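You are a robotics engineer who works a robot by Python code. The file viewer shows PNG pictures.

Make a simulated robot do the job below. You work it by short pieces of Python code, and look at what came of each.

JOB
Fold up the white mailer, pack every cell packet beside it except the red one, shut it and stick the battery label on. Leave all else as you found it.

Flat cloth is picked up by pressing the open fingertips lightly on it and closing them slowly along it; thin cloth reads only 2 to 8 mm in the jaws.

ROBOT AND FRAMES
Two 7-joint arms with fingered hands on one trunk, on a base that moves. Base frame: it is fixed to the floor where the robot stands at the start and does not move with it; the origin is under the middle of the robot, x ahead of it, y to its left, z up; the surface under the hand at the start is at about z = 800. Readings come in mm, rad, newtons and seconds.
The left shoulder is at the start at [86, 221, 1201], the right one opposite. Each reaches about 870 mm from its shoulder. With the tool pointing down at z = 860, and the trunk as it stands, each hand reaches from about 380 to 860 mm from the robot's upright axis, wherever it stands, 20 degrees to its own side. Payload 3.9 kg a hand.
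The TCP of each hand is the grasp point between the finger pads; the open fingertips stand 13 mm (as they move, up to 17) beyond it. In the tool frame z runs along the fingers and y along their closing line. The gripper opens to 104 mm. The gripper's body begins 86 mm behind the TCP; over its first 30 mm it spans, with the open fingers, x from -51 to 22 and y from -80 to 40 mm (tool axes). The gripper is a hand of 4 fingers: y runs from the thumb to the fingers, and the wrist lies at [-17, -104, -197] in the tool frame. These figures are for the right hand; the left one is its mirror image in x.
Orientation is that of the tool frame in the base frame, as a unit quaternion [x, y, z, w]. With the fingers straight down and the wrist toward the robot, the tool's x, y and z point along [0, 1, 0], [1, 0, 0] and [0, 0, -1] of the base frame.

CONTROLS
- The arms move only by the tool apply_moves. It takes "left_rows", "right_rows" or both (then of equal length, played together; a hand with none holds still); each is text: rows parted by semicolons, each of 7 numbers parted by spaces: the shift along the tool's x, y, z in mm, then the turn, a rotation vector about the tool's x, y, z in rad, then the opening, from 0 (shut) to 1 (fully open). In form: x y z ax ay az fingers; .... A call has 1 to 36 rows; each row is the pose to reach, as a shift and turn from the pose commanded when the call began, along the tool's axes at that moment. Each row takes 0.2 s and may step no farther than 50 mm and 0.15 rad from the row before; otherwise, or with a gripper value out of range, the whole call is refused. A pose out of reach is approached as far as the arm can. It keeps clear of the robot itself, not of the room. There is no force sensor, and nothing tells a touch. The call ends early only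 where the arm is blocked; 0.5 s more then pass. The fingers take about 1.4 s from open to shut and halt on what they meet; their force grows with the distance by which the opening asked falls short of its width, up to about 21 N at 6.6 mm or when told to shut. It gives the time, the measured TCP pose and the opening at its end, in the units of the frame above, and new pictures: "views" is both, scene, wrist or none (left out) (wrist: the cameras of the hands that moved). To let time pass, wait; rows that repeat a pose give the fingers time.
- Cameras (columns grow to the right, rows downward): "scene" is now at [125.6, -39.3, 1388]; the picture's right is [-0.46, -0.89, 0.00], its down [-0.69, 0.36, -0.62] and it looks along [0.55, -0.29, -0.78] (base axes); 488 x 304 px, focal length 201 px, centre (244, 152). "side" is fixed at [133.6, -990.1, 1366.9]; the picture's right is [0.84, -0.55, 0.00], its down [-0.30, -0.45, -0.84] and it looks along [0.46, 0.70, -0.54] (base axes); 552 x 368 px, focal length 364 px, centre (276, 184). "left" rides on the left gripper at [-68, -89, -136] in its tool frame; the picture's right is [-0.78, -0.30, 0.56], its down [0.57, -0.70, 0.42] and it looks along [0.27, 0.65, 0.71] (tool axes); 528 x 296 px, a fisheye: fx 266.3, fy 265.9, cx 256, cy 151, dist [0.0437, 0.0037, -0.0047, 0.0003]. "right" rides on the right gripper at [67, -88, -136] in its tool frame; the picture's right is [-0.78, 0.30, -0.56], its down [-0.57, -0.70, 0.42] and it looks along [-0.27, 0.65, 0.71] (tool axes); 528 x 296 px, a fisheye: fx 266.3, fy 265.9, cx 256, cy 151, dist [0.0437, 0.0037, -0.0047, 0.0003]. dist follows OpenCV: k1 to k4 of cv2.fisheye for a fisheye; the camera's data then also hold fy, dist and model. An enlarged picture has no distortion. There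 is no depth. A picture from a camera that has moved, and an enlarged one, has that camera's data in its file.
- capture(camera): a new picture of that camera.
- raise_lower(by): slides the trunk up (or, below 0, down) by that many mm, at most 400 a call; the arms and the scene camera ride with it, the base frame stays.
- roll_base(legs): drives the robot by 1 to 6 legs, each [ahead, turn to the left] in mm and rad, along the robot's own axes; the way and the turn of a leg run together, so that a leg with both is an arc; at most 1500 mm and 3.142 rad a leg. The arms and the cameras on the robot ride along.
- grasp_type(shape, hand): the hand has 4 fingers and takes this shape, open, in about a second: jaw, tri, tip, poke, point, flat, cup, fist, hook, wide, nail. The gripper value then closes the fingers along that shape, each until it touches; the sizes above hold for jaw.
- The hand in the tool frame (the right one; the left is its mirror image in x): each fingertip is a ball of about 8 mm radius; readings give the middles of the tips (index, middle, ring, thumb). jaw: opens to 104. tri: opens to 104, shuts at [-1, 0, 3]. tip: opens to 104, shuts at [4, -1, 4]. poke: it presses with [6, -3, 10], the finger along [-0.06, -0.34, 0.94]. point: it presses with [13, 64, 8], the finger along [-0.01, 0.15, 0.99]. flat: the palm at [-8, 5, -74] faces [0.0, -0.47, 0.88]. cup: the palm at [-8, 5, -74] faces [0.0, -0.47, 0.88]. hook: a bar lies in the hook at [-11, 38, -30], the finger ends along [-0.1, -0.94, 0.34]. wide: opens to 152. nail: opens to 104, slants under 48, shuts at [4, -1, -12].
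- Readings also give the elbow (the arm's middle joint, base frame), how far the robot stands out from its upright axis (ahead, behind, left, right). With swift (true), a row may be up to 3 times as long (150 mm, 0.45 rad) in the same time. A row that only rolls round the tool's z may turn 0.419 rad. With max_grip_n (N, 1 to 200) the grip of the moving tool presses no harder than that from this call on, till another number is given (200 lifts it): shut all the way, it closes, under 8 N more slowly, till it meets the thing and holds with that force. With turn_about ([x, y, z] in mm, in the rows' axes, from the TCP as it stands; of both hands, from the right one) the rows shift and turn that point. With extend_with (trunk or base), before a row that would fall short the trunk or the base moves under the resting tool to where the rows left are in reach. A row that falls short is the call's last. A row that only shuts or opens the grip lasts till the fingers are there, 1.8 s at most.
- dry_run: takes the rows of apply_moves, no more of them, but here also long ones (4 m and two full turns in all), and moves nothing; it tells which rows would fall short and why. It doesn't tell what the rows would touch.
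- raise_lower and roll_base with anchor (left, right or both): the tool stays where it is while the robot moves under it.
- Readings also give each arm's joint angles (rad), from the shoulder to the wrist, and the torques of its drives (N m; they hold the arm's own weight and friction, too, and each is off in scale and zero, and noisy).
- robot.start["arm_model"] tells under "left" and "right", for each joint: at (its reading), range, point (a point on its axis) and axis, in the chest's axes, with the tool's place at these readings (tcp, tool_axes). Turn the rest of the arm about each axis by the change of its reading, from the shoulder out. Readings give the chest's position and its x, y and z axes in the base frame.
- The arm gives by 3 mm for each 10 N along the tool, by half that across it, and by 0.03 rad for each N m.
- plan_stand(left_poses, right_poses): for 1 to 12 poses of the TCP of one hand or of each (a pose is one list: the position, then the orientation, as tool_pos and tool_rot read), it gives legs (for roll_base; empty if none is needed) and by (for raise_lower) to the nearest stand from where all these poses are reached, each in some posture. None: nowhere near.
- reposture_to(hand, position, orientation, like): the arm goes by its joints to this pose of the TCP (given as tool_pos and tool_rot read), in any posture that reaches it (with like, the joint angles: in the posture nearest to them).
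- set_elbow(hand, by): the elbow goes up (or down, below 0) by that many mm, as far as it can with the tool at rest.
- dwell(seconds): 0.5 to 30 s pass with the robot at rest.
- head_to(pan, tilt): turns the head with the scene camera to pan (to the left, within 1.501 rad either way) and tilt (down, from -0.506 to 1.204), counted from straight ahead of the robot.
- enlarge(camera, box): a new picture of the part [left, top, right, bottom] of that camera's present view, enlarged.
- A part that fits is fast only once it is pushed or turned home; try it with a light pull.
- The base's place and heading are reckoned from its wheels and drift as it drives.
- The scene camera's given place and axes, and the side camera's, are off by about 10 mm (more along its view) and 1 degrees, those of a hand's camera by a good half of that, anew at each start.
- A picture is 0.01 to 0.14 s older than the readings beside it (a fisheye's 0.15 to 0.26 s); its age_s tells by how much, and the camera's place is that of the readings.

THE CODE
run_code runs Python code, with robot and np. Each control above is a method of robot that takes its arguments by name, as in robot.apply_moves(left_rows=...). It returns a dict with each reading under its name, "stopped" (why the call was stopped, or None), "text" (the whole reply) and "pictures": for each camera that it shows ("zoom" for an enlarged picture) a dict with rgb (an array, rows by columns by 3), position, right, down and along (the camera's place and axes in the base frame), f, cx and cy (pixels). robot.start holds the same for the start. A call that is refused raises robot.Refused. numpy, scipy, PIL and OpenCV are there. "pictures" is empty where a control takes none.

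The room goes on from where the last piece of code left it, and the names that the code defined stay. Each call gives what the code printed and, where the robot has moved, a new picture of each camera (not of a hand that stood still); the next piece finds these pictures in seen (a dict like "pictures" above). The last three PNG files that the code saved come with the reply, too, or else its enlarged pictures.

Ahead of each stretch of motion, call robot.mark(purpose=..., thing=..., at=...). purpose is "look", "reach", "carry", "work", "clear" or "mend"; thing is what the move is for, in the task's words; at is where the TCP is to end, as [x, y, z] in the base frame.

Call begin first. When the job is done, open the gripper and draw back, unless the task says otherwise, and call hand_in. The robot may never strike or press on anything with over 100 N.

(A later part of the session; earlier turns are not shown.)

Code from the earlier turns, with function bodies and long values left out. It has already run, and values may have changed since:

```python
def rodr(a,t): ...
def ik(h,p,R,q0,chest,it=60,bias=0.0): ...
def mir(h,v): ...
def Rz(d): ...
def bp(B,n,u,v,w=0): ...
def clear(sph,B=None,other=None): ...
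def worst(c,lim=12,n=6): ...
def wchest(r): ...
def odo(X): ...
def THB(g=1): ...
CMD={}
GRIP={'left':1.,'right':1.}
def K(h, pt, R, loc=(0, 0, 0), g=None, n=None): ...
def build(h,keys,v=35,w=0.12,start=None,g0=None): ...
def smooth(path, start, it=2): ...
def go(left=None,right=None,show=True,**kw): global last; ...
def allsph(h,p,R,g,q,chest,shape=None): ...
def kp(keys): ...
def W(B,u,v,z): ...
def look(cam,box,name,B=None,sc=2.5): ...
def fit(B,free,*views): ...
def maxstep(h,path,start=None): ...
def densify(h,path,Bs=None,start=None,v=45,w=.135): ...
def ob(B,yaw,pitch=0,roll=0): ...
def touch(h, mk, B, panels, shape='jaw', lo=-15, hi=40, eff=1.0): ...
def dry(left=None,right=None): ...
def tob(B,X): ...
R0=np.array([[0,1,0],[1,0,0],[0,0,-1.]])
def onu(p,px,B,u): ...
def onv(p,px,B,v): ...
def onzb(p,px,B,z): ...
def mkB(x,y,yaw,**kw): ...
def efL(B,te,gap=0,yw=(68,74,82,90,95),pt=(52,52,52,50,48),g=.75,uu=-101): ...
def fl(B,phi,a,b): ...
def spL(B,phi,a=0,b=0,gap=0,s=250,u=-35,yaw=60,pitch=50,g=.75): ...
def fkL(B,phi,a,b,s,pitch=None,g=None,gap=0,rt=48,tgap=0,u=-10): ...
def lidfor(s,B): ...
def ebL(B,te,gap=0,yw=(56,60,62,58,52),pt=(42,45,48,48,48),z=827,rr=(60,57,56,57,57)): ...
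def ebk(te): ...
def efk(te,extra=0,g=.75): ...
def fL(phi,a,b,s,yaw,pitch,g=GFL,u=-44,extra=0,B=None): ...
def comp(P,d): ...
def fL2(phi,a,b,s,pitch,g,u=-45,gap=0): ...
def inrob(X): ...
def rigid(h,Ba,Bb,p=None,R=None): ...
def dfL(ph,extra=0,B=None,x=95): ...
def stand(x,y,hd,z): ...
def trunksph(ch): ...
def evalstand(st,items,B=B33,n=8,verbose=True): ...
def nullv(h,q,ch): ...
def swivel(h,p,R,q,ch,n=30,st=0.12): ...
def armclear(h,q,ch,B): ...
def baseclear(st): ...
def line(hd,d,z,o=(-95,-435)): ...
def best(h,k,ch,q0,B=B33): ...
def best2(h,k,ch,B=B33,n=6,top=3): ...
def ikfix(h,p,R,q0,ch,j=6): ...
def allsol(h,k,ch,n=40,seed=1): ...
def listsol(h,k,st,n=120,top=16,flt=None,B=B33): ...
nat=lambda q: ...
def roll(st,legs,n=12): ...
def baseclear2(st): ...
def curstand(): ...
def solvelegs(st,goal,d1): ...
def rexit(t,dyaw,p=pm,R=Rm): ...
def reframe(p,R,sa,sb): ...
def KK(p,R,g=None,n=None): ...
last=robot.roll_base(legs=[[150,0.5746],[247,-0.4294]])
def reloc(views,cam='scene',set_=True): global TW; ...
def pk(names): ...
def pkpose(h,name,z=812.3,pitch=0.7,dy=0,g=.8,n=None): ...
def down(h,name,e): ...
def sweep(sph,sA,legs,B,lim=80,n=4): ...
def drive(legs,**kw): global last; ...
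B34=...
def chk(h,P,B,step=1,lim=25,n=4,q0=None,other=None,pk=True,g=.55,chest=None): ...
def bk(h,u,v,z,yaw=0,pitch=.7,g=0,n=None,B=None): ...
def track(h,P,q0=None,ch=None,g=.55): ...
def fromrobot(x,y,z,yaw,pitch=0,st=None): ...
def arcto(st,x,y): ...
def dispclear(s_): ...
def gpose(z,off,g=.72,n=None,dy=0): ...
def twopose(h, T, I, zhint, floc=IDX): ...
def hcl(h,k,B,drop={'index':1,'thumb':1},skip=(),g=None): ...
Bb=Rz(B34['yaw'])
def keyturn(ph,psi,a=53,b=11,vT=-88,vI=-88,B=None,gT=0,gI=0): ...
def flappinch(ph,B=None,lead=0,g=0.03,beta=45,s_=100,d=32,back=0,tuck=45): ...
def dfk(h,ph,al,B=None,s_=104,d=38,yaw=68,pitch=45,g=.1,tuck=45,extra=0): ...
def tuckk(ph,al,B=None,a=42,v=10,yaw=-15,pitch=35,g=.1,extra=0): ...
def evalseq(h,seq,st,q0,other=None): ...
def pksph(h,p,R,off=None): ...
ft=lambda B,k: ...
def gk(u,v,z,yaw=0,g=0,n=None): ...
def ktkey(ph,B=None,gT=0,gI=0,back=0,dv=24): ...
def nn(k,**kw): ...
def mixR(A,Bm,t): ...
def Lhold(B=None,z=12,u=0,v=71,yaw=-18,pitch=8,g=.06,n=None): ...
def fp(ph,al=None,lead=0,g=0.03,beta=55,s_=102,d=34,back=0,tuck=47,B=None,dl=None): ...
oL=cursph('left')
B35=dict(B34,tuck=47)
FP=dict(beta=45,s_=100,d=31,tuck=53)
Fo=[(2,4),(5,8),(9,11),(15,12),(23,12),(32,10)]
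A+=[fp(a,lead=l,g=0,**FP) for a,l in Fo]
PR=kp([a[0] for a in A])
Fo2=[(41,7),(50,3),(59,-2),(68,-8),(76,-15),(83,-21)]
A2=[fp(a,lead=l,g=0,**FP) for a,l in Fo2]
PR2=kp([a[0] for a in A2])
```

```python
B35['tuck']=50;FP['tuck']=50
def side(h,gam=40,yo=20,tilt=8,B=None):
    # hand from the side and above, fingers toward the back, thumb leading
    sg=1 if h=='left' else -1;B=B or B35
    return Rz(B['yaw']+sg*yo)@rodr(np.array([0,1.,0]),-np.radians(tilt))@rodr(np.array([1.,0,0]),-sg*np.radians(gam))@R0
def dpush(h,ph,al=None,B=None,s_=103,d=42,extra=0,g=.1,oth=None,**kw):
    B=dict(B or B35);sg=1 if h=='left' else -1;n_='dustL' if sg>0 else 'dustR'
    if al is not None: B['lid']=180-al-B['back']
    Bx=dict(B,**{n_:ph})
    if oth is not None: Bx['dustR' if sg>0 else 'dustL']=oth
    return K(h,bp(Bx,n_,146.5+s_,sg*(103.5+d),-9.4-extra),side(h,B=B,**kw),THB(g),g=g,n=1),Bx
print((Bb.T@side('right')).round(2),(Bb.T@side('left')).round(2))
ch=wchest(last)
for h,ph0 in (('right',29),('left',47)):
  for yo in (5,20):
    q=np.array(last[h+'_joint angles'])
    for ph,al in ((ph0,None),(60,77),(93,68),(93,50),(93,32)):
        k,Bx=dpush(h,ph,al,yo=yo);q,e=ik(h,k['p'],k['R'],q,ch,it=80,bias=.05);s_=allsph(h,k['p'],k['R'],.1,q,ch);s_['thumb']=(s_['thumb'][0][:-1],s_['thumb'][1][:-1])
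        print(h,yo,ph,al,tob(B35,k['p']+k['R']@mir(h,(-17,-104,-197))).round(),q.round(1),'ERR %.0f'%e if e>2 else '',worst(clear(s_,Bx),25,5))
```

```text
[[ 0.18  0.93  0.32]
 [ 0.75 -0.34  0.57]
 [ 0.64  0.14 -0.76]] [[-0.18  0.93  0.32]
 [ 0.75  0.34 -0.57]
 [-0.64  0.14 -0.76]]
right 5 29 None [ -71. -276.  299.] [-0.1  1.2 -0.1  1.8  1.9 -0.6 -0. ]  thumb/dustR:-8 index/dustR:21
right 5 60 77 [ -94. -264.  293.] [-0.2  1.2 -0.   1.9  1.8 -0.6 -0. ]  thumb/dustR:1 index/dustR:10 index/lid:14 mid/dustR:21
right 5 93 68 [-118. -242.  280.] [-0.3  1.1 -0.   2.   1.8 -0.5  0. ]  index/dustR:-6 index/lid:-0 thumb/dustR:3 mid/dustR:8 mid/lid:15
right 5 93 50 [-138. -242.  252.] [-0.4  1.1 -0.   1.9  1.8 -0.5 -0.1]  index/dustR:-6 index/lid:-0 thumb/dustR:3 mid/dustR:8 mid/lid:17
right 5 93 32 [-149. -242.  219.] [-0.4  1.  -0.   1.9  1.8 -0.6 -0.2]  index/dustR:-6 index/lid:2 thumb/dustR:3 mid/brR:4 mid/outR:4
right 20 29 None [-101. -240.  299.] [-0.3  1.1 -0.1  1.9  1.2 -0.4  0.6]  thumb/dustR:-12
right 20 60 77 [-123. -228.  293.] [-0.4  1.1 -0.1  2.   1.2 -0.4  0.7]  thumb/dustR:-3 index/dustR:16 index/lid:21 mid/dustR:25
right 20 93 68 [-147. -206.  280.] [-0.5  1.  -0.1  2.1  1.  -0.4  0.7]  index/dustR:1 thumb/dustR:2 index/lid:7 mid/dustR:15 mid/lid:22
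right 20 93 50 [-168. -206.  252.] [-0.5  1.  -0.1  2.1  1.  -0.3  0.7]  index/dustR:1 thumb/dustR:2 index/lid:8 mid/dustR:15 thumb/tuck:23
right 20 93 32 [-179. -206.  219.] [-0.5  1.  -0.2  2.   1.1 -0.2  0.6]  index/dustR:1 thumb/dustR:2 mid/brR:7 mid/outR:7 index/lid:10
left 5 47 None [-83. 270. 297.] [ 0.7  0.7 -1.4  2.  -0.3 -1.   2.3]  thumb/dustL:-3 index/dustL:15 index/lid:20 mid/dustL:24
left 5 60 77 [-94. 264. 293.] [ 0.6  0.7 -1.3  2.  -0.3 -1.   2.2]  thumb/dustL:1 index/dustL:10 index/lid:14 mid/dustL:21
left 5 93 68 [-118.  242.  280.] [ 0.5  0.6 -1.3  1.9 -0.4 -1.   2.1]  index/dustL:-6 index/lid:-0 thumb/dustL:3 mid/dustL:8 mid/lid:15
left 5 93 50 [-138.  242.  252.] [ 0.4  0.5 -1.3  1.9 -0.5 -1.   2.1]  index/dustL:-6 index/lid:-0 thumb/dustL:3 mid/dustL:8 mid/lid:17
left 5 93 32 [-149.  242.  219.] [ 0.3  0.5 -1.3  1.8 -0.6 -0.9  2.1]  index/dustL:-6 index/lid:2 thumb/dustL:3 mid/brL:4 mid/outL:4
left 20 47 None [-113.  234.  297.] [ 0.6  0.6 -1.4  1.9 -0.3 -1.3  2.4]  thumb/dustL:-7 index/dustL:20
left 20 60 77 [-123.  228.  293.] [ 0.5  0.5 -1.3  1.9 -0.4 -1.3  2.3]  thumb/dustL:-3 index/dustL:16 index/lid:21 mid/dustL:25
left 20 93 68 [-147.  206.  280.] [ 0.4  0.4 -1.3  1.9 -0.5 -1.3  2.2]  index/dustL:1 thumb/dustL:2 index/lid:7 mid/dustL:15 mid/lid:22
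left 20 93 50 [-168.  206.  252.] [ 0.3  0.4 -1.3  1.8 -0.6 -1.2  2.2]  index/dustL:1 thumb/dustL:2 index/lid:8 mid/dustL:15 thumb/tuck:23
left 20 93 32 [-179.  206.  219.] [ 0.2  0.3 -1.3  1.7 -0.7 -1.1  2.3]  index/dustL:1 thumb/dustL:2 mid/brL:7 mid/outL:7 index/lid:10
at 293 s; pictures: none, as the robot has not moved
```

```python
YO=lambda ph:float(np.interp(ph,[30,50,93],[-2,2,16]))
def dp(h,ph,al=None,extra=0,B=None,oth=None,d=45,s_=103):
    n_='dustL' if h=='left' else 'dustR';mk_=lambda gp:dpush(h,ph,al,B=B,extra=gp,g=.03,d=d,s_=s_,yo=YO(ph),oth=oth)[0]
    Bx=dpush(h,ph,al,B=B,oth=oth)[1];gp=touch(h,mk_,Bx,[n_],hi=30,eff=.5);return mk_(gp+extra),Bx
A=[fp(a,lead=l,g=0,**FP) for a,l in [(40,8),(48,6),(56,4),(63,1)]]
k60=fp(60,lead=0,g=.1,**FP)[0];A+=[(k60,A[-1][1]),(fp(52,lead=2,g=.22,**FP)[0],fp(45,**FP)[1]),(fp(42,lead=5,g=.3,back=6,**FP)[0],fp(31,**FP)[1]),(fp(36,lead=3,g=.3,back=30,**FP)[0],fp(31,**FP)[1])]
P1=kp([a[0] for a in A]);B36=dict(B35,dustR=31)
kR=nn(dp('right',31,extra=9,B=B36)[0]);kL=nn(dp('left',47,extra=9,B=B36)[0]);print(tob(B35,kR['p']).round(),tob(B35,kL['p']).round(),tob(B35,P1[-1][0]).round())
P2=build('right',[nn(fp(28,g=.2,back=62,**FP)[0]),KK(kR['p']-kR['R'][:,2]*38+Bb@[6,-4,0],kR['R'],.03),kR],v=22,w=.11,start=P1[-1][:2],g0=.3);PR=P1+smooth(P2,P1[-1][:2],1)
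chk('right',PR,[a[1] for a in A]+[B36]*len(P2),lim=22,other=oL,pk=False,g=.03,n=5)
PL=build('left',[Lhold(z=22,n=1),Lhold(z=62,u=-6,v=69),Lhold(z=105,u=-30,v=72),KK(W(B35,-48,150,150),mixR(ob(B35,-18,8),kL['R'],.6),.03),KK(kL['p']+Bb@[-18,28,14],kL['R'],.03),kL],v=30,w=.11)
PL=PL[:1]+smooth(PL[1:],PL[0][:2],1)
chk('left',PL,B36,lim=22,pk=False,n=5);print(maxstep('right',PR),maxstep('left',PL))
```

```text
[  68. -155.  176.] [ 52. 150. 173.] [  25. -147.  187.]
0 [  41. -129.  169.] [-0.4  0.3  0.1  2.1  0.4 -0.5  1. ]  ring/dustR:-4 mid/dustR:-1 thumb/dustR:-0 index/dustR:1 index/lid:17
1 [  38. -125.  168.] [-0.4  0.2  0.1  2.1  0.2 -0.6  1.1]  ring/dustR:-3 mid/dustR:-1 thumb/dustR:-0 index/dustR:0 index/lid:17
2 [  35. -122.  167.] [-0.4  0.   0.1  2.1  0.  -0.6  1.2]  ring/dustR:-2 mid/dustR:-1 thumb/dustR:-0 index/dustR:0 index/lid:17
3 [  33. -119.  167.] [-0.4 -0.   0.   2.1 -0.1 -0.6  1.3]  ring/dustR:-1 thumb/dustR:-0 mid/dustR:-0 index/dustR:-0 index/lid:16
4 [  34. -120.  167.] [-0.4  0.1  0.   2.1 -0.  -0.5  1.3]  thumb/dustR:2 index/dustR:5 mid/dustR:5 ring/dustR:6 index/lid:17
5 [  36. -124.  168.] [-0.4  0.3  0.   2.1  0.1 -0.5  1.2]  ring/dustR:2 mid/dustR:5 index/dustR:7 thumb/dustR:13 index/lid:21
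6 [  36. -131.  172.] [-0.5  0.5  0.   2.1  0.3 -0.5  1.2]  ring/dustR:-1 mid/dustR:4 index/dustR:8 thumb/dustR:20
7 [  25. -147.  187.] [-0.5  0.8  0.   2.1  0.6 -0.3  1.1]  mid/dustR:7 index/dustR:9 ring/dustR:11 thumb/dustR:19
8 [  22. -159.  198.] [-0.6  1.   0.   2.1  0.8 -0.2  1.1]  mid/dustR:12 thumb/dustR:15 index/dustR:16 ring/dustR:21
9 [  22. -169.  206.] [-0.6  1.3 -0.   2.   1.   0.   1.1]  thumb/dustR:17 mid/dustR:20
10 [  29. -174.  208.] [-0.5  1.6 -0.3  2.   1.1  0.3  1.2]  thumb/dustR:15
11 [  39. -176.  207.] [-0.1  1.7 -0.7  1.9  0.8  0.4  1.4]  thumb/dustR:13
12 [  50. -179.  206.] [ 0.1  1.7 -0.9  1.7  0.5  0.5  1.7]  thumb/dustR:18
13 [  60. -181.  206.] [ 0.3  1.6 -1.1  1.6  0.3  0.6  1.8]  
14 [  68. -180.  202.] [ 0.4  1.6 -1.1  1.5  0.2  0.6  1.9]  
15 [  70. -170.  191.] [ 0.5  1.6 -1.2  1.5  0.1  0.6  1.9]  
16 [  68. -155.  176.] [ 0.4  1.5 -1.2  1.5  0.2  0.6  1.9]  thumb/dustR:8
0 [11. 68. 26.] [ 0.9  0.2 -1.7  1.4  0.  -1.2  1.8]  ring/inL:10 ring/brL:10 thumb/base:10 ring/earBL:12 index/base:12
1 [ 8. 67. 46.] [ 0.9  0.2 -1.7  1.5  0.  -1.2  1.7]  ring/inL:11 ring/brL:12 ring/earBL:13 ring/outL:17 palm/dustL:17
2 [ 2. 66. 66.] [ 0.9  0.2 -1.6  1.6  0.  -1.3  1.7]  ring/inL:11 ring/brL:12 ring/earBL:13 ring/outL:17 palm/dustL:18
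3 [-7. 67. 87.] [ 0.8  0.2 -1.6  1.7  0.  -1.3  1.6]  ring/brL:16 ring/inL:16 ring/outL:21 palm/dustL:21
4 [-18.  73. 106.] [ 0.8  0.3 -1.5  1.7 -0.  -1.4  1.6]  palm/dustL:20 ring/dustL:21
5 [-27.  89. 119.] [ 0.7  0.3 -1.5  1.9 -0.1 -1.4  1.7]  ring/dustL:11 palm/dustL:16
6 [-34. 109. 129.] [ 0.7  0.4 -1.5  2.  -0.2 -1.3  1.7]  ring/dustL:1 mid/dustL:18 palm/dustL:21
7 [-41. 130. 140.] [ 0.6  0.5 -1.4  2.1 -0.2 -1.3  1.7]  mid/dustL:15 ring/dustL:16
8 [-41. 147. 150.] [ 0.5  0.6 -1.4  2.1 -0.3 -1.2  1.8]  index/dustL:20 mid/dustL:22
9 [-27. 157. 159.] [ 0.4  0.7 -1.3  2.1 -0.3 -1.1  1.8]  index/dustL:12 mid/dustL:21
10 [ -7. 164. 168.] [ 0.4  0.7 -1.2  2.1 -0.3 -1.   1.8]  index/dustL:4 mid/dustL:17
11 [ 14. 171. 178.] [ 0.3  0.7 -1.1  2.1 -0.2 -0.9  1.8]  index/dustL:10 thumb/dustL:15
12 [ 31. 173. 183.] [ 0.3  0.7 -1.1  2.1 -0.2 -0.9  1.8]  thumb/dustL:16
13 [ 43. 164. 180.] [ 0.3  0.6 -1.1  2.  -0.2 -0.9  1.8]  thumb/dustL:15
14 [ 52. 150. 173.] [ 0.3  0.6 -1.1  2.  -0.2 -0.9  1.8]  thumb/dustL:9 index/dustL:19
(24.4, 0.14) (23.9, 0.109)
at 293 s; pictures: none, as the robot has not moved
```

```python
A=A[:5]+[(fp(52,lead=-2,g=.22,**FP)[0],fp(45,**FP)[1]),(fp(42,lead=-1,g=.3,back=5,**FP)[0],fp(31,**FP)[1]),(fp(36,lead=-2,g=.3,back=20,**FP)[0],fp(31,**FP)[1]),(fp(33,lead=-6,g=.28,back=38,**FP)[0],fp(31,**FP)[1])]
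P1=kp([a[0] for a in A])
P2=build('right',[nn(fp(27,lead=-11,g=.16,back=60,**FP)[0]),KK(kR['p']-kR['R'][:,2]*34+Bb@[4,-4,0],kR['R'],.03),kR],v=22,w=.11,start=P1[-1][:2],g0=.28);PR=P1+smooth(P2,P1[-1][:2],1)
qRe=chk('right',PR,[a[1] for a in A]+[B36]*len(P2),lim=22,other=oL,pk=False,g=.03,n=4)
PL=build('left',[Lhold(z=22,n=1),Lhold(z=62,u=-8,v=69),Lhold(z=105,u=-42,v=72),KK(W(B35,-62,150,150),mixR(ob(B35,-18,8),kL['R'],.6),.03),KK(W(B35,-25,190,180),kL['R'],.03),KK(kL['p']+Bb@[-14,30,16],kL['R'],.03),kL],v=32,w=.11)
PL=PL[:1]+smooth(PL[1:],PL[0][:2],1)
qLe=chk('left',PL,B36,lim=22,pk=False,n=3);print(maxstep('right',PR),maxstep('left',PL))
PL=[(*CMD['left'],GRIP['left'])]*7+PL
tr=track('right',PR,g=.03);tr+=[tr[-1]]*30;print(min(min(v_ for k_,v_ in clear(a,None,b).items() if k_[1][:2]=='o_') for a,b in zip(track('left',PL),tr)))
cl=[(40,78),(50,77),(60,76),(70,74),(80,72),(90,69),(94,63),(94,55),(94,47),(94,39),(94,32)]
dry(left=PL+kp([dp('left',max(47,a),b,B=B36)[0] for a,b in cl]),right=PR+[PR[-1]]*(len(PL)-len(PR))+kp([dp('right',a,b,B=B36)[0] for a,b in cl]))
```

```text
0 [  41. -129.  169.] [-0.4  0.3  0.1  2.1  0.4 -0.5  1. ]  ring/dustR:-4 mid/dustR:-1 thumb/dustR:-0 index/dustR:1
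1 [  38. -125.  168.] [-0.4  0.2  0.1  2.1  0.2 -0.6  1.1]  ring/dustR:-3 mid/dustR:-1 thumb/dustR:-0 index/dustR:0
2 [  35. -122.  167.] [-0.4  0.   0.1  2.1  0.  -0.6  1.2]  ring/dustR:-2 mid/dustR:-1 thumb/dustR:-0 index/dustR:0
3 [  33. -119.  167.] [-0.4 -0.   0.   2.1 -0.1 -0.6  1.3]  ring/dustR:-1 thumb/dustR:-0 mid/dustR:-0 index/dustR:-0
4 [  34. -120.  167.] [-0.4  0.1  0.   2.1 -0.  -0.5  1.3]  thumb/dustR:2 index/dustR:5 mid/dustR:5 ring/dustR:6
5 [  36. -124.  168.] [-0.5  0.4  0.   2.1  0.2 -0.5  1.2]  ring/dustR:4 mid/dustR:5 index/dustR:6 thumb/dustR:13
6 [  37. -131.  171.] [-0.5  0.6 -0.   2.1  0.5 -0.4  1.2]  ring/dustR:3 mid/dustR:6 index/dustR:8 thumb/dustR:20
7 [  32. -142.  181.] [-0.5  0.9 -0.   2.1  0.7 -0.2  1.1]  mid/dustR:10 ring/dustR:10 index/dustR:11 thumb/dustR:17
8 [  27. -155.  193.] [-0.5  1.3 -0.1  2.   1.   0.   1.1]  thumb/dustR:13 mid/dustR:14 index/dustR:14 ring/dustR:20
9 [  28. -165.  201.] [-0.4  1.6 -0.3  2.   1.1  0.3  1.2]  thumb/dustR:10 mid/dustR:19 index/dustR:20
10 [  31. -172.  207.] [-0.2  1.7 -0.6  1.9  0.9  0.4  1.4]  thumb/dustR:12
11 [  42. -176.  207.] [ 0.1  1.7 -0.8  1.7  0.6  0.5  1.6]  thumb/dustR:14
12 [  55. -179.  204.] [ 0.3  1.6 -1.   1.6  0.3  0.6  1.8]  thumb/dustR:20
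13 [  66. -177.  199.] [ 0.4  1.6 -1.1  1.5  0.2  0.6  1.9]  
14 [  69. -168.  189.] [ 0.4  1.6 -1.2  1.5  0.1  0.6  1.9]  thumb/dustR:21
15 [  68. -155.  176.] [ 0.4  1.5 -1.2  1.5  0.1  0.6  1.9]  thumb/dustR:8
0 [11. 68. 26.] [ 0.9  0.2 -1.7  1.4  0.  -1.2  1.8]  ring/inL:10 ring/brL:10 thumb/base:10
1 [ 7. 67. 46.] [ 0.9  0.2 -1.7  1.5  0.  -1.2  1.7]  ring/inL:11 ring/brL:12 ring/earBL:13
2 [-1. 66. 66.] [ 0.9  0.2 -1.6  1.6  0.  -1.3  1.7]  ring/inL:11 ring/brL:12 ring/earBL:13
3 [-14.  67.  87.] [ 0.8  0.2 -1.6  1.7  0.  -1.4  1.6]  ring/brL:16 ring/inL:16 ring/outL:21
4 [-29.  73. 106.] [ 0.8  0.3 -1.6  1.8 -0.  -1.4  1.6]  
5 [-39.  89. 119.] [ 0.7  0.3 -1.5  1.9 -0.1 -1.4  1.7]  ring/dustL:20
6 [-47. 109. 129.] [ 0.6  0.4 -1.5  2.  -0.2 -1.4  1.7]  ring/dustL:14
7 [-54. 130. 140.] [ 0.5  0.5 -1.5  2.1 -0.3 -1.3  1.7]  
8 [-57. 148. 150.] [ 0.4  0.6 -1.4  2.2 -0.3 -1.2  1.8]  
9 [-50. 163. 160.] [ 0.3  0.7 -1.3  2.2 -0.4 -1.1  1.8]  
10 [-37. 177. 170.] [ 0.3  0.7 -1.2  2.2 -0.4 -1.   1.9]  
11 [-23. 186. 178.] [ 0.2  0.7 -1.2  2.2 -0.4 -0.9  1.9]  
12 [ -4. 187. 183.] [ 0.2  0.7 -1.1  2.2 -0.3 -0.9  1.9]  
13 [ 17. 184. 186.] [ 0.2  0.7 -1.1  2.2 -0.2 -0.9  1.8]  
14 [ 35. 177. 186.] [ 0.3  0.7 -1.   2.1 -0.2 -0.9  1.8]  thumb/dustL:21
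15 [ 45. 165. 181.] [ 0.3  0.6 -1.   2.  -0.2 -0.9  1.7]  thumb/dustL:17
16 [ 52. 150. 173.] [ 0.3  0.5 -1.   2.  -0.2 -0.9  1.7]  thumb/dustL:9 index/dustL:19
(18.6, 0.175) (25.2, 0.109)
63.261864677326344
dry: every row is in reach
at 293 s; pictures: scene, side
```

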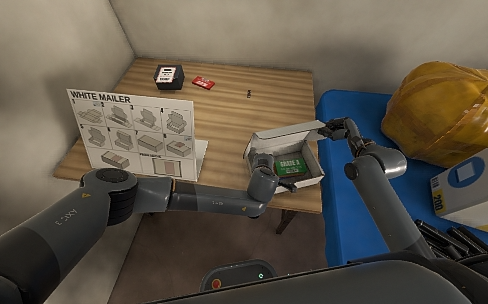

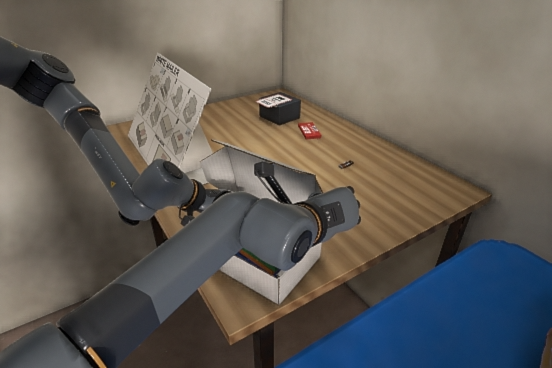

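```python
Pa=densify('right',PR[:9],w=.145);print(len(Pa))
go(right=Pa)
pr=look('right',[90,0,350,296],'a.png',B36,2.2);p=look('scene',[240,95,350,215],'c.png',B36,2.8)
```

```text
11
right tcp [ 486.5 -624.4  992.6] err [ 0.  -0.3 -0.6] rot err [-0.2  0.1 -0.2] w 29.6 q [-0.52  1.28 -0.1   2.01  0.86  0.    1.18] el [31.1, -873.6, 1226.7] 
   tips [[509.3, -618.2, 1001.3], [509.5, -630.7, 986.1], [510.6, -647.5, 973.3], [463.5, -620.6, 986.5]] loc [[9.3, 23.1, 3.6], [-10.3, 22.1, 3.9], [-31.0, 22.9, -0.2], [-0.9, -24.0, 2.1]] tau [3.93, 9.06, 8.11, 4.3, -0.84, 0.99, 0.07]
chest z 1305.0 clock 296.0 stopped None
at 296 s; pictures: scene, right, side, a.png, c.png
```

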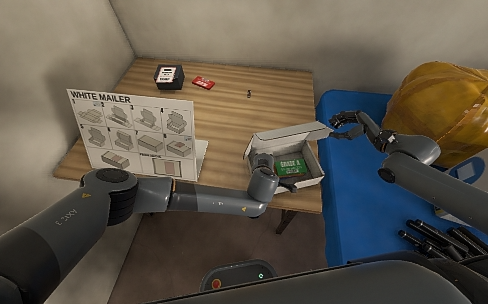

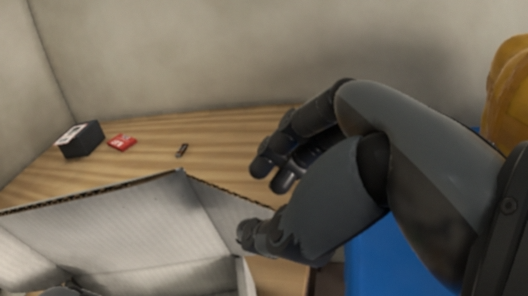

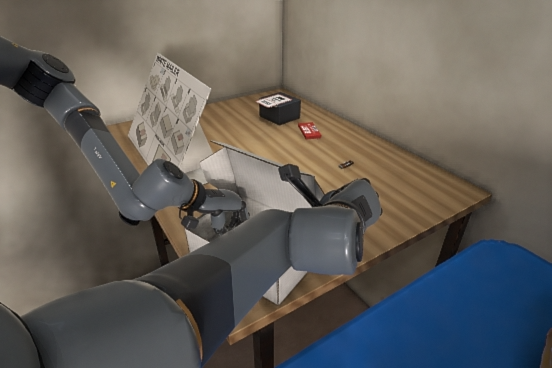

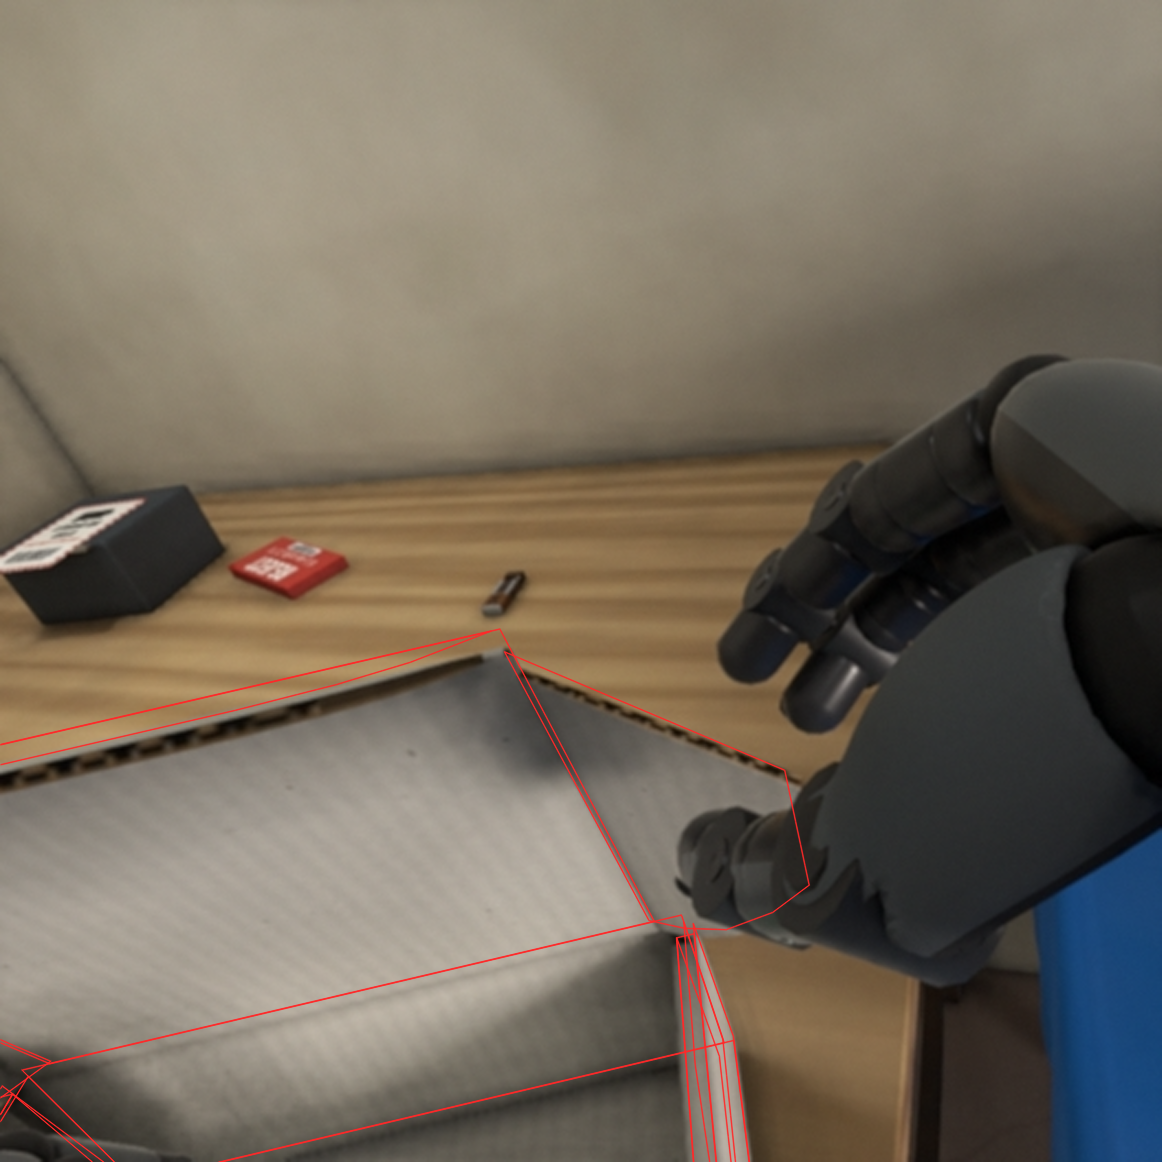

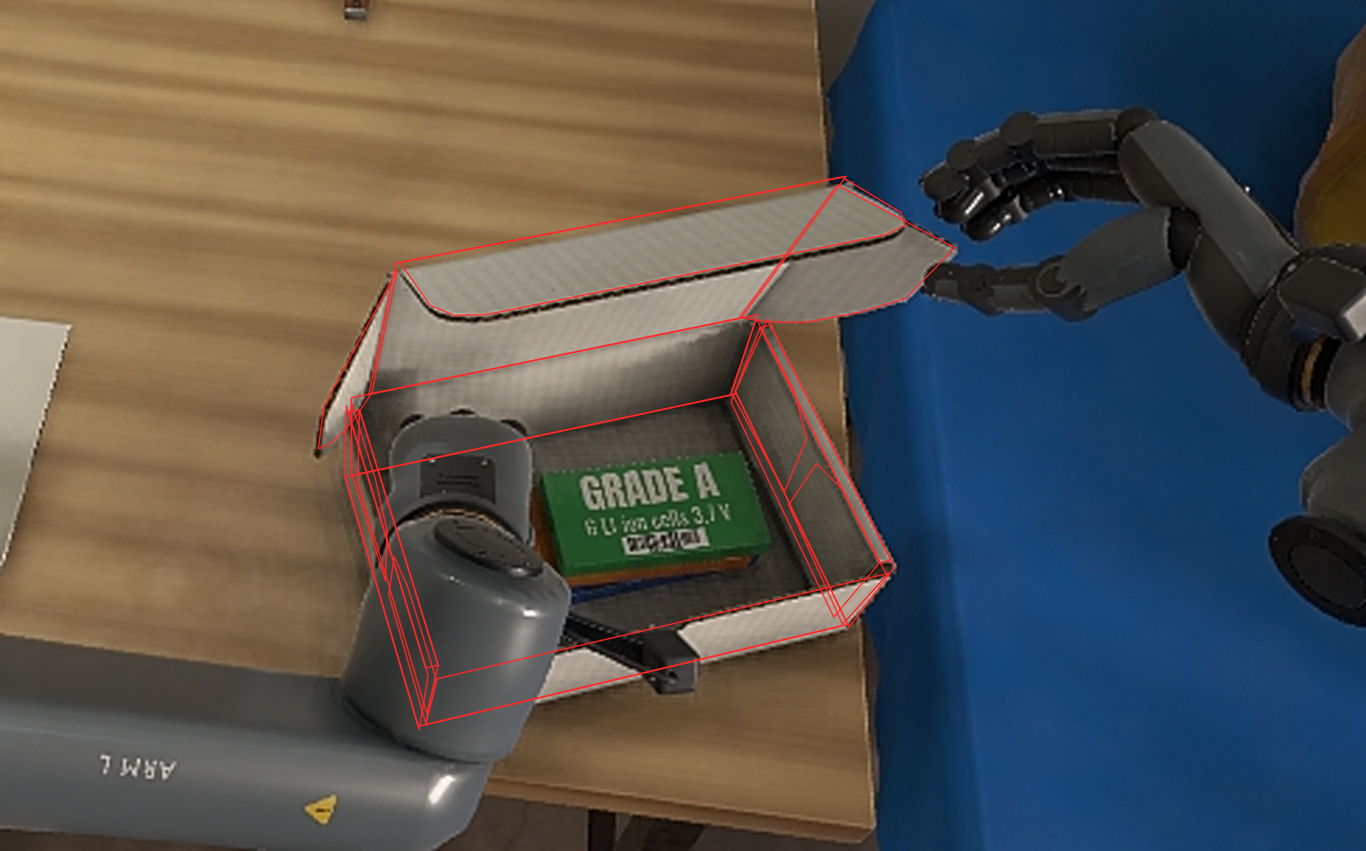

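```python
PLb=PL[7:];PRb=build('right',[nn(fp(27,lead=-11,g=.16,back=62,**FP)[0]),KK(kR['p']-kR['R'][:,2]*34+Bb@[4,-4,0],kR['R'],.03),kR],v=11,w=.06);PRb=smooth(PRb,CMD['right'],1)
chk('right',PRb,B36,lim=60,pk=False,step=3,n=6);print(len(PRb),len(PLb))
if dry(left=PLb,right=PRb):
    robot.mark(purpose='reach',thing='dust flaps of the white mailer',at=odo(kL['p']))
    go(left=PLb,right=PRb)
    pl=look('left',[180,0,440,296],'a.png',B36,2.2);pr=look('right',[90,0,350,296],'b.png',B36,2.2);p=look('scene',[230,95,350,215],'c.png',B36,2.8)
```

```text
0 [  27. -160.  198.] [-0.5  1.4 -0.2  2.   0.9  0.1  1.2]  thumb/dustR:11 mid/dustR:16 index/dustR:17 ring/dustR:24 index/lid:47 index/tuck:50
3 [  29. -174.  209.] [-0.2  1.7 -0.5  1.9  0.8  0.4  1.4]  thumb/dustR:16 mid/dustR:27 index/dustR:28 ring/dustR:35 upper/cam:37 fore/cam:37
6 [  48. -178.  206.] [ 0.2  1.7 -0.9  1.7  0.4  0.5  1.7]  thumb/dustR:17 index/dustR:34 mid/dustR:37 ring/dustR:47 upper/cam:49 fore/cam:49
9 [  67. -179.  201.] [ 0.4  1.6 -1.1  1.5  0.1  0.7  1.9]  thumb/dustR:30 index/dustR:43 mid/dustR:49 ring/dustR:59 index/lid:60
12 [  68. -162.  183.] [ 0.4  1.5 -1.2  1.5  0.1  0.6  1.9]  thumb/dustR:14 index/dustR:31 mid/dustR:38 index/lid:42 thumb/lid:45 ring/dustR:47
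13 [  68. -155.  176.] [ 0.4  1.5 -1.2  1.5  0.2  0.6  1.9]  thumb/dustR:8 index/dustR:27 mid/dustR:34 index/lid:35 thumb/lid:39 ring/dustR:42
14 17
dry: every row is in reach
left tcp [ 402.4 -330.6  973.4] err [ 1.7 -0.9  0.4] rot err [ 0.1 -0.1 -0.1] w 3.7 q [ 0.8   0.8  -1.5   1.99 -0.24 -0.87  2.36] el [90.0, 45.1, 1168.4] 
   tips [[413.8, -335.8, 977.2], [410.8, -322.1, 964.5], [405.1, -304.9, 955.3], [394.0, -335.9, 969.7]] loc [[-8.6, 9.0, 3.9], [10.3, 9.6, 4.9], [30.1, 9.5, 0.4], [0.2, -10.2, 2.8]] tau [11.88, 1.03, 7.35, 6.02, -1.01, 0.1, 0.2]
right tcp [ 524.5 -609.5  975.5] err [-0.3 -0.1 -0.6] rot err [-0.2 -0.  -0.1] w 1.5 q [ 0.37  1.52 -1.07  1.49  0.08  0.58  1.92] el [161.1, -855.5, 1276.9] 
   tips [[529.2, -598.2, 978.8], [536.9, -610.4, 967.2], [545.4, -626.4, 958.9], [514.8, -611.8, 971.7]] loc [[8.0, 9.0, 3.9], [-10.5, 9.8, 3.9], [-29.8, 10.3, -1.1], [-0.3, -10.3, 2.9]] tau [8.38, 12.93, 7.83, 0.11, 0.5, 0.53, 0.04]
chest z 1304.5 clock 300.2 stopped None
at 300 s; pictures: scene, right, left, side, a.png, b.png, c.png
```

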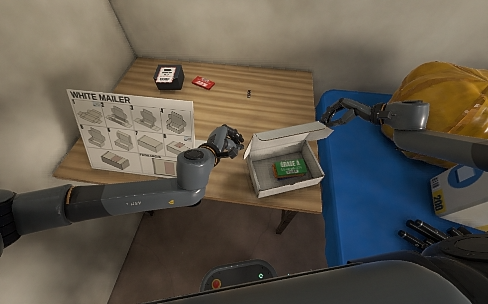

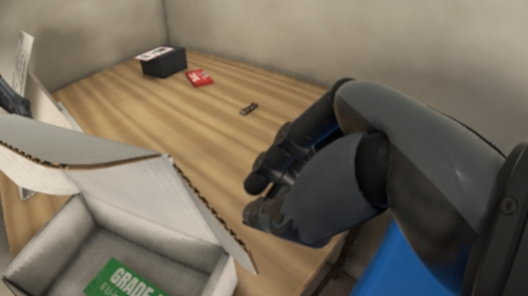

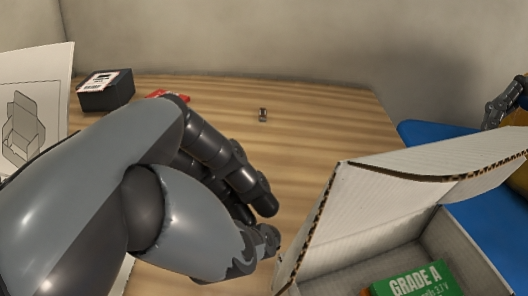

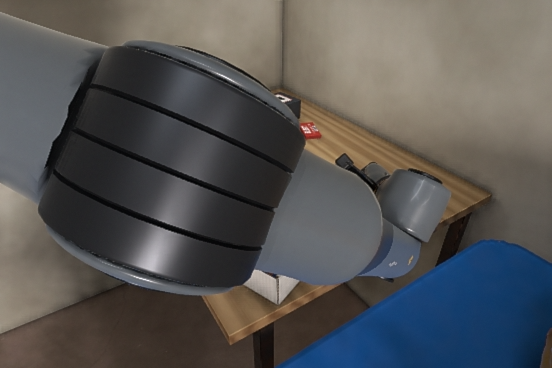

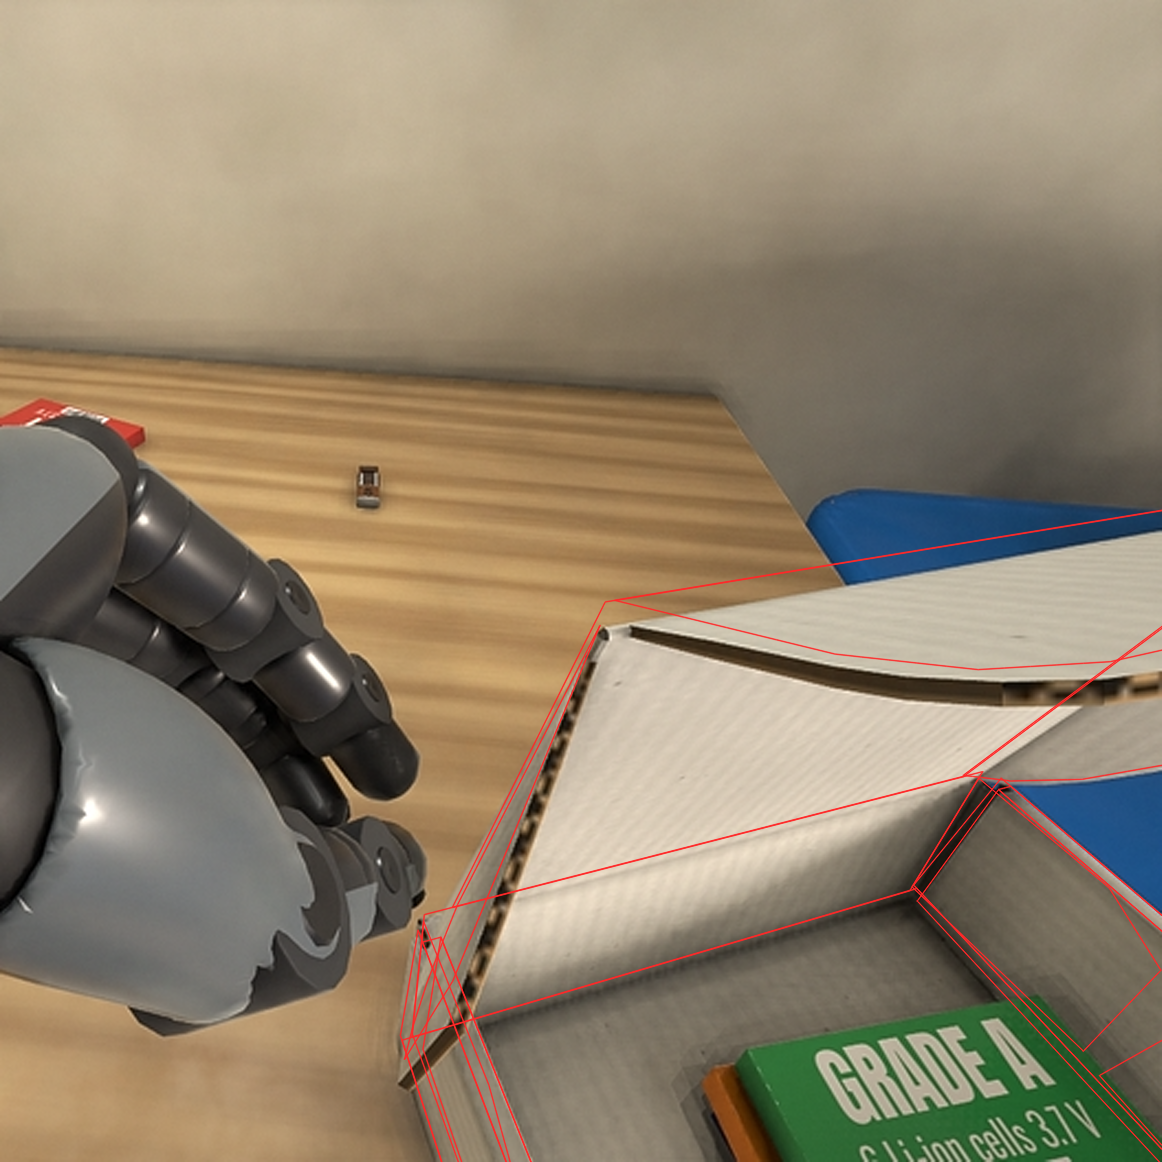

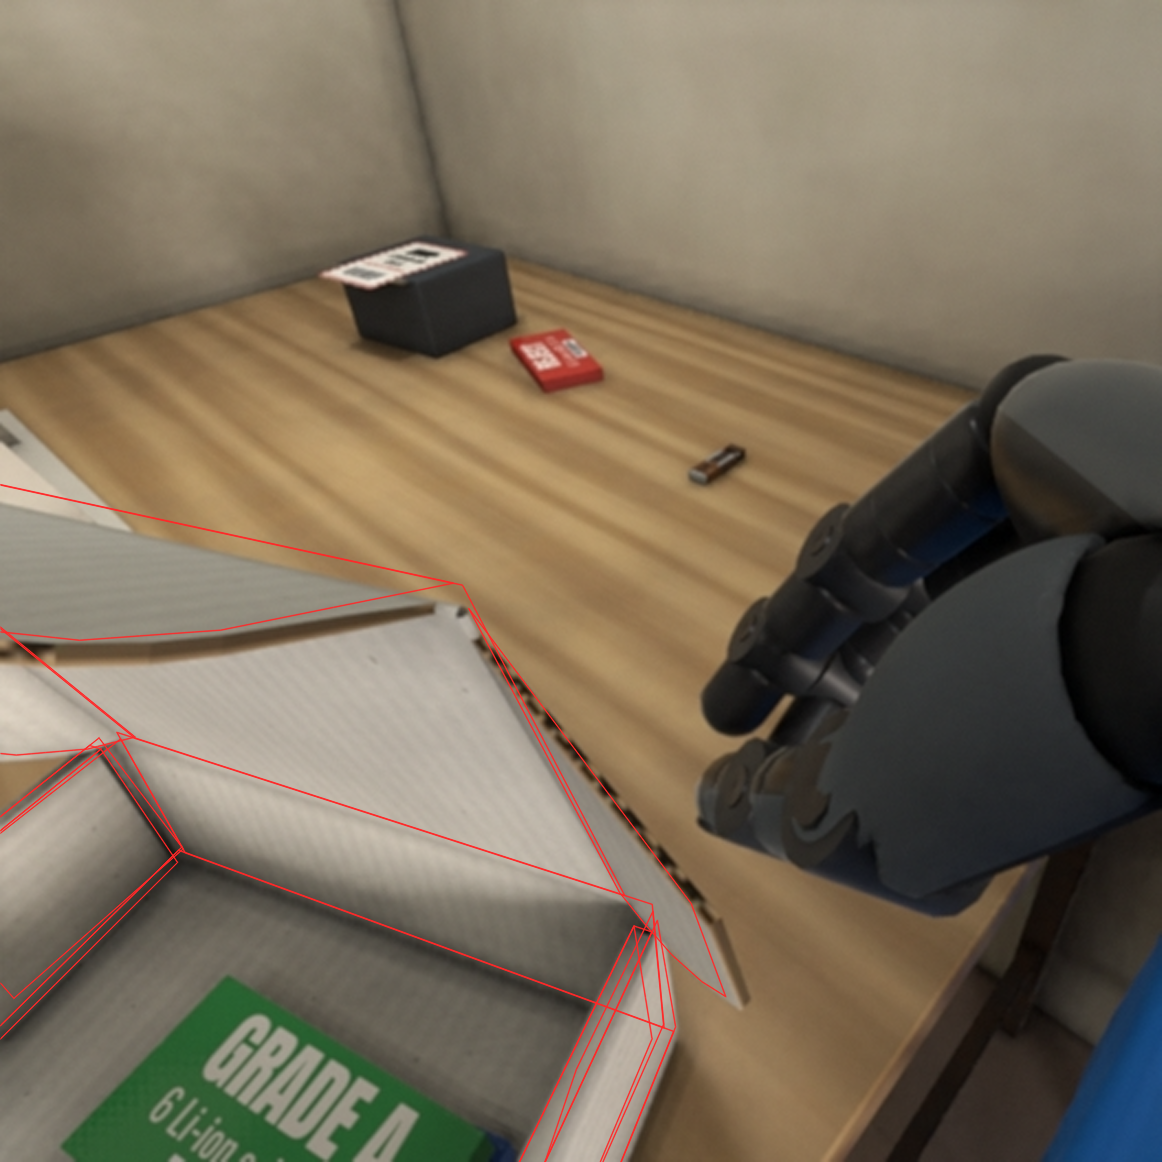

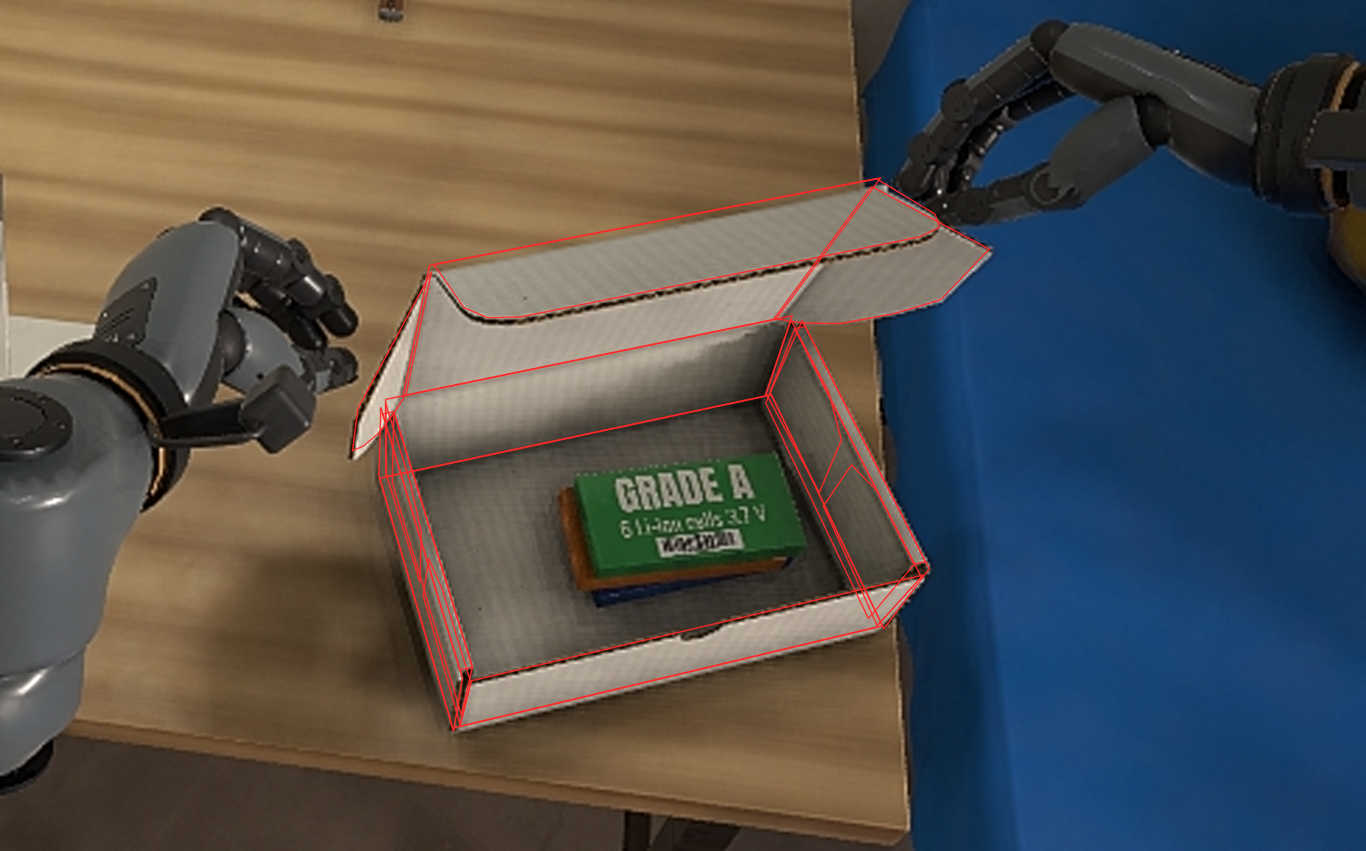

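```python
B37=fit(B36,['x','y','yaw','lid','dustL','dustR','tuck'],(pl,{'lidL':(604,632),'dustL2':(402,1085),'backL':(420,920),'backR':(1000,788)}),(pr,{'lidR':(466,612),'dustR':(716,918),'dustR2':(745,1006),'backR':(655,925),'backL':(100,745)}),(p,{'frontL':(468,682),'frontR':(925,574),'baseFL':(456,730),'baseFR':(885,627),'lidL':(424,272),'lidR':(884,185),'dustR':(992,251),'dustL2':(353,459)}))
al0=180-B37['back']-B37['lid'];print(al0)
sch=[(B37['dustR'],B37['dustL'],al0,3),(35,49,al0-.3,0),(43,54,al0-1,0),(52,60,al0-2,0),(61,66,al0-3,0),(70,73,al0-4,0),(79,80,al0-5,0),(87,87,al0-6.5,0),(93,93,al0-8.5,0),(94,94,al0-13,0)]
AR=[dp('right',a,al,ex,B=B37,oth=b) for a,b,al,ex in sch];AL=[dp('left',b,al,ex,B=B37,oth=a) for a,b,al,ex in sch]
eL=np.array([1.7,-.9,.4]);eR=np.array([-.3,-.1,-.6])
PR=comp(kp([a[0] for a in AR]),-eR);PL=comp(kp([a[0] for a in AL]),-eL);print(maxstep('right',PR),maxstep('left',PL))
chk('right',PR,[a[1] for a in AR],lim=12,pk=False,step=3);chk('left',PL,[a[1] for a in AL],lim=12,pk=False,step=3)
if dry(left=PL,right=PR):
    robot.mark(purpose='work',thing='dust flaps and lid of the white mailer',at=odo(PR[-1][0]))
    go(left=PL,right=PR);Bx=AR[-1][1]
    pl=look('left',[220,0,480,296],'a.png',Bx,2.2);pr=look('right',[60,0,320,296],'b.png',Bx,2.2);p=look('scene',[230,95,350,215],'c.png',Bx,2.8)
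```

```text
{'x': 403.5, 'y': -489.5, 'yaw': 20.6, 'lid': 17.4, 'dustL': 46.5, 'dustR': 25.0, 'tuck': 50.0} rms px 5.9 [('lidL', [11.0, -11.0]), ('backR', [-5.0, -9.0]), ('lidR', [-18.0, -3.0]), ('backR', [-2.0, -7.0]), ('backL', [10.0, -8.0]), ('baseFR', [-2.0, 6.0]), ('lidR', [9.0, 3.0]), ('dustR', [7.0, -1.0])]
77.6
(14.3, 0.051) (9.5, 0.04)
0 [  67. -153.  176.] [ 0.4  1.5 -1.1  1.5  0.1  0.6  1.9]  thumb/dustR:3
3 [  37. -141.  169.] [ 0.1  1.6 -0.9  1.7  0.3  0.4  1.7]  thumb/dustR:-0 index/dustR:8
6 [  20. -125.  162.] [-0.3  1.6 -0.5  2.   0.6  0.2  1.4]  thumb/dustR:-0 index/dustR:1
9 [   5. -116.  150.] [-0.5  1.4 -0.3  2.   0.6  0.   1.3]  index/dustR:-1 thumb/dustR:1 index/lid:10
0 [ 45. 147. 171.] [ 0.7  0.8 -1.4  2.  -0.3 -0.9  2.3]  thumb/dustL:3
3 [ 31. 138. 167.] [ 0.5  0.6 -1.3  2.  -0.3 -1.   2.1]  thumb/dustL:0 index/dustL:7
6 [ 18. 126. 161.] [ 0.3  0.4 -1.2  1.9 -0.5 -1.1  2. ]  thumb/dustL:1 index/dustL:2
9 [  4. 118. 149.] [ 0.2  0.3 -1.2  1.9 -0.6 -1.1  2. ]  index/dustL:1 thumb/dustL:3
dry: every row is in reach
left tcp [ 366.2 -378.5  949.9] err [ 0.6 -0.2  1.2] rot err [-0.   0.2  0. ] w 3.1 q [ 0.69  0.54 -1.55  1.94 -0.37 -1.29  2.46] el [90.6, -14.9, 1108.1] 
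   tips [[378.5, -380.6, 953.6], [372.1, -368.1, 940.9], [362.3, -352.9, 931.8], [359.2, -386.9, 945.8]] loc [[-8.6, 9.0, 3.9], [10.3, 9.6, 4.9], [30.1, 9.5, 0.4], [-0.3, -11.1, 3.7]] tau [9.83, -2.61, 5.74, 7.16, -1.04, 0.25, 0.12]
right tcp [ 448.6 -596.9  948.1] err [-0.6 -0.6 -1.6] rot err [-0.2  0.2  0.2] w 2.0 q [-0.45  1.38 -0.31  1.99  0.43  0.04  1.46] el [52.1, -879.0, 1241.4] 
   tips [[456.5, -587.6, 951.4], [460.1, -601.5, 939.8], [463.2, -619.3, 931.4], [438.0, -596.8, 944.3]] loc [[8.0, 9.0, 3.9], [-10.5, 9.8, 3.9], [-29.8, 10.3, -1.1], [-0.7, -11.0, 2.4]] tau [3.03, 9.11, 7.28, 4.12, -0.62, 0.87, -0.03]
chest z 1304.0 clock 302.7 stopped None
at 303 s; pictures: scene, right, left, side, a.png, b.png, c.png
```

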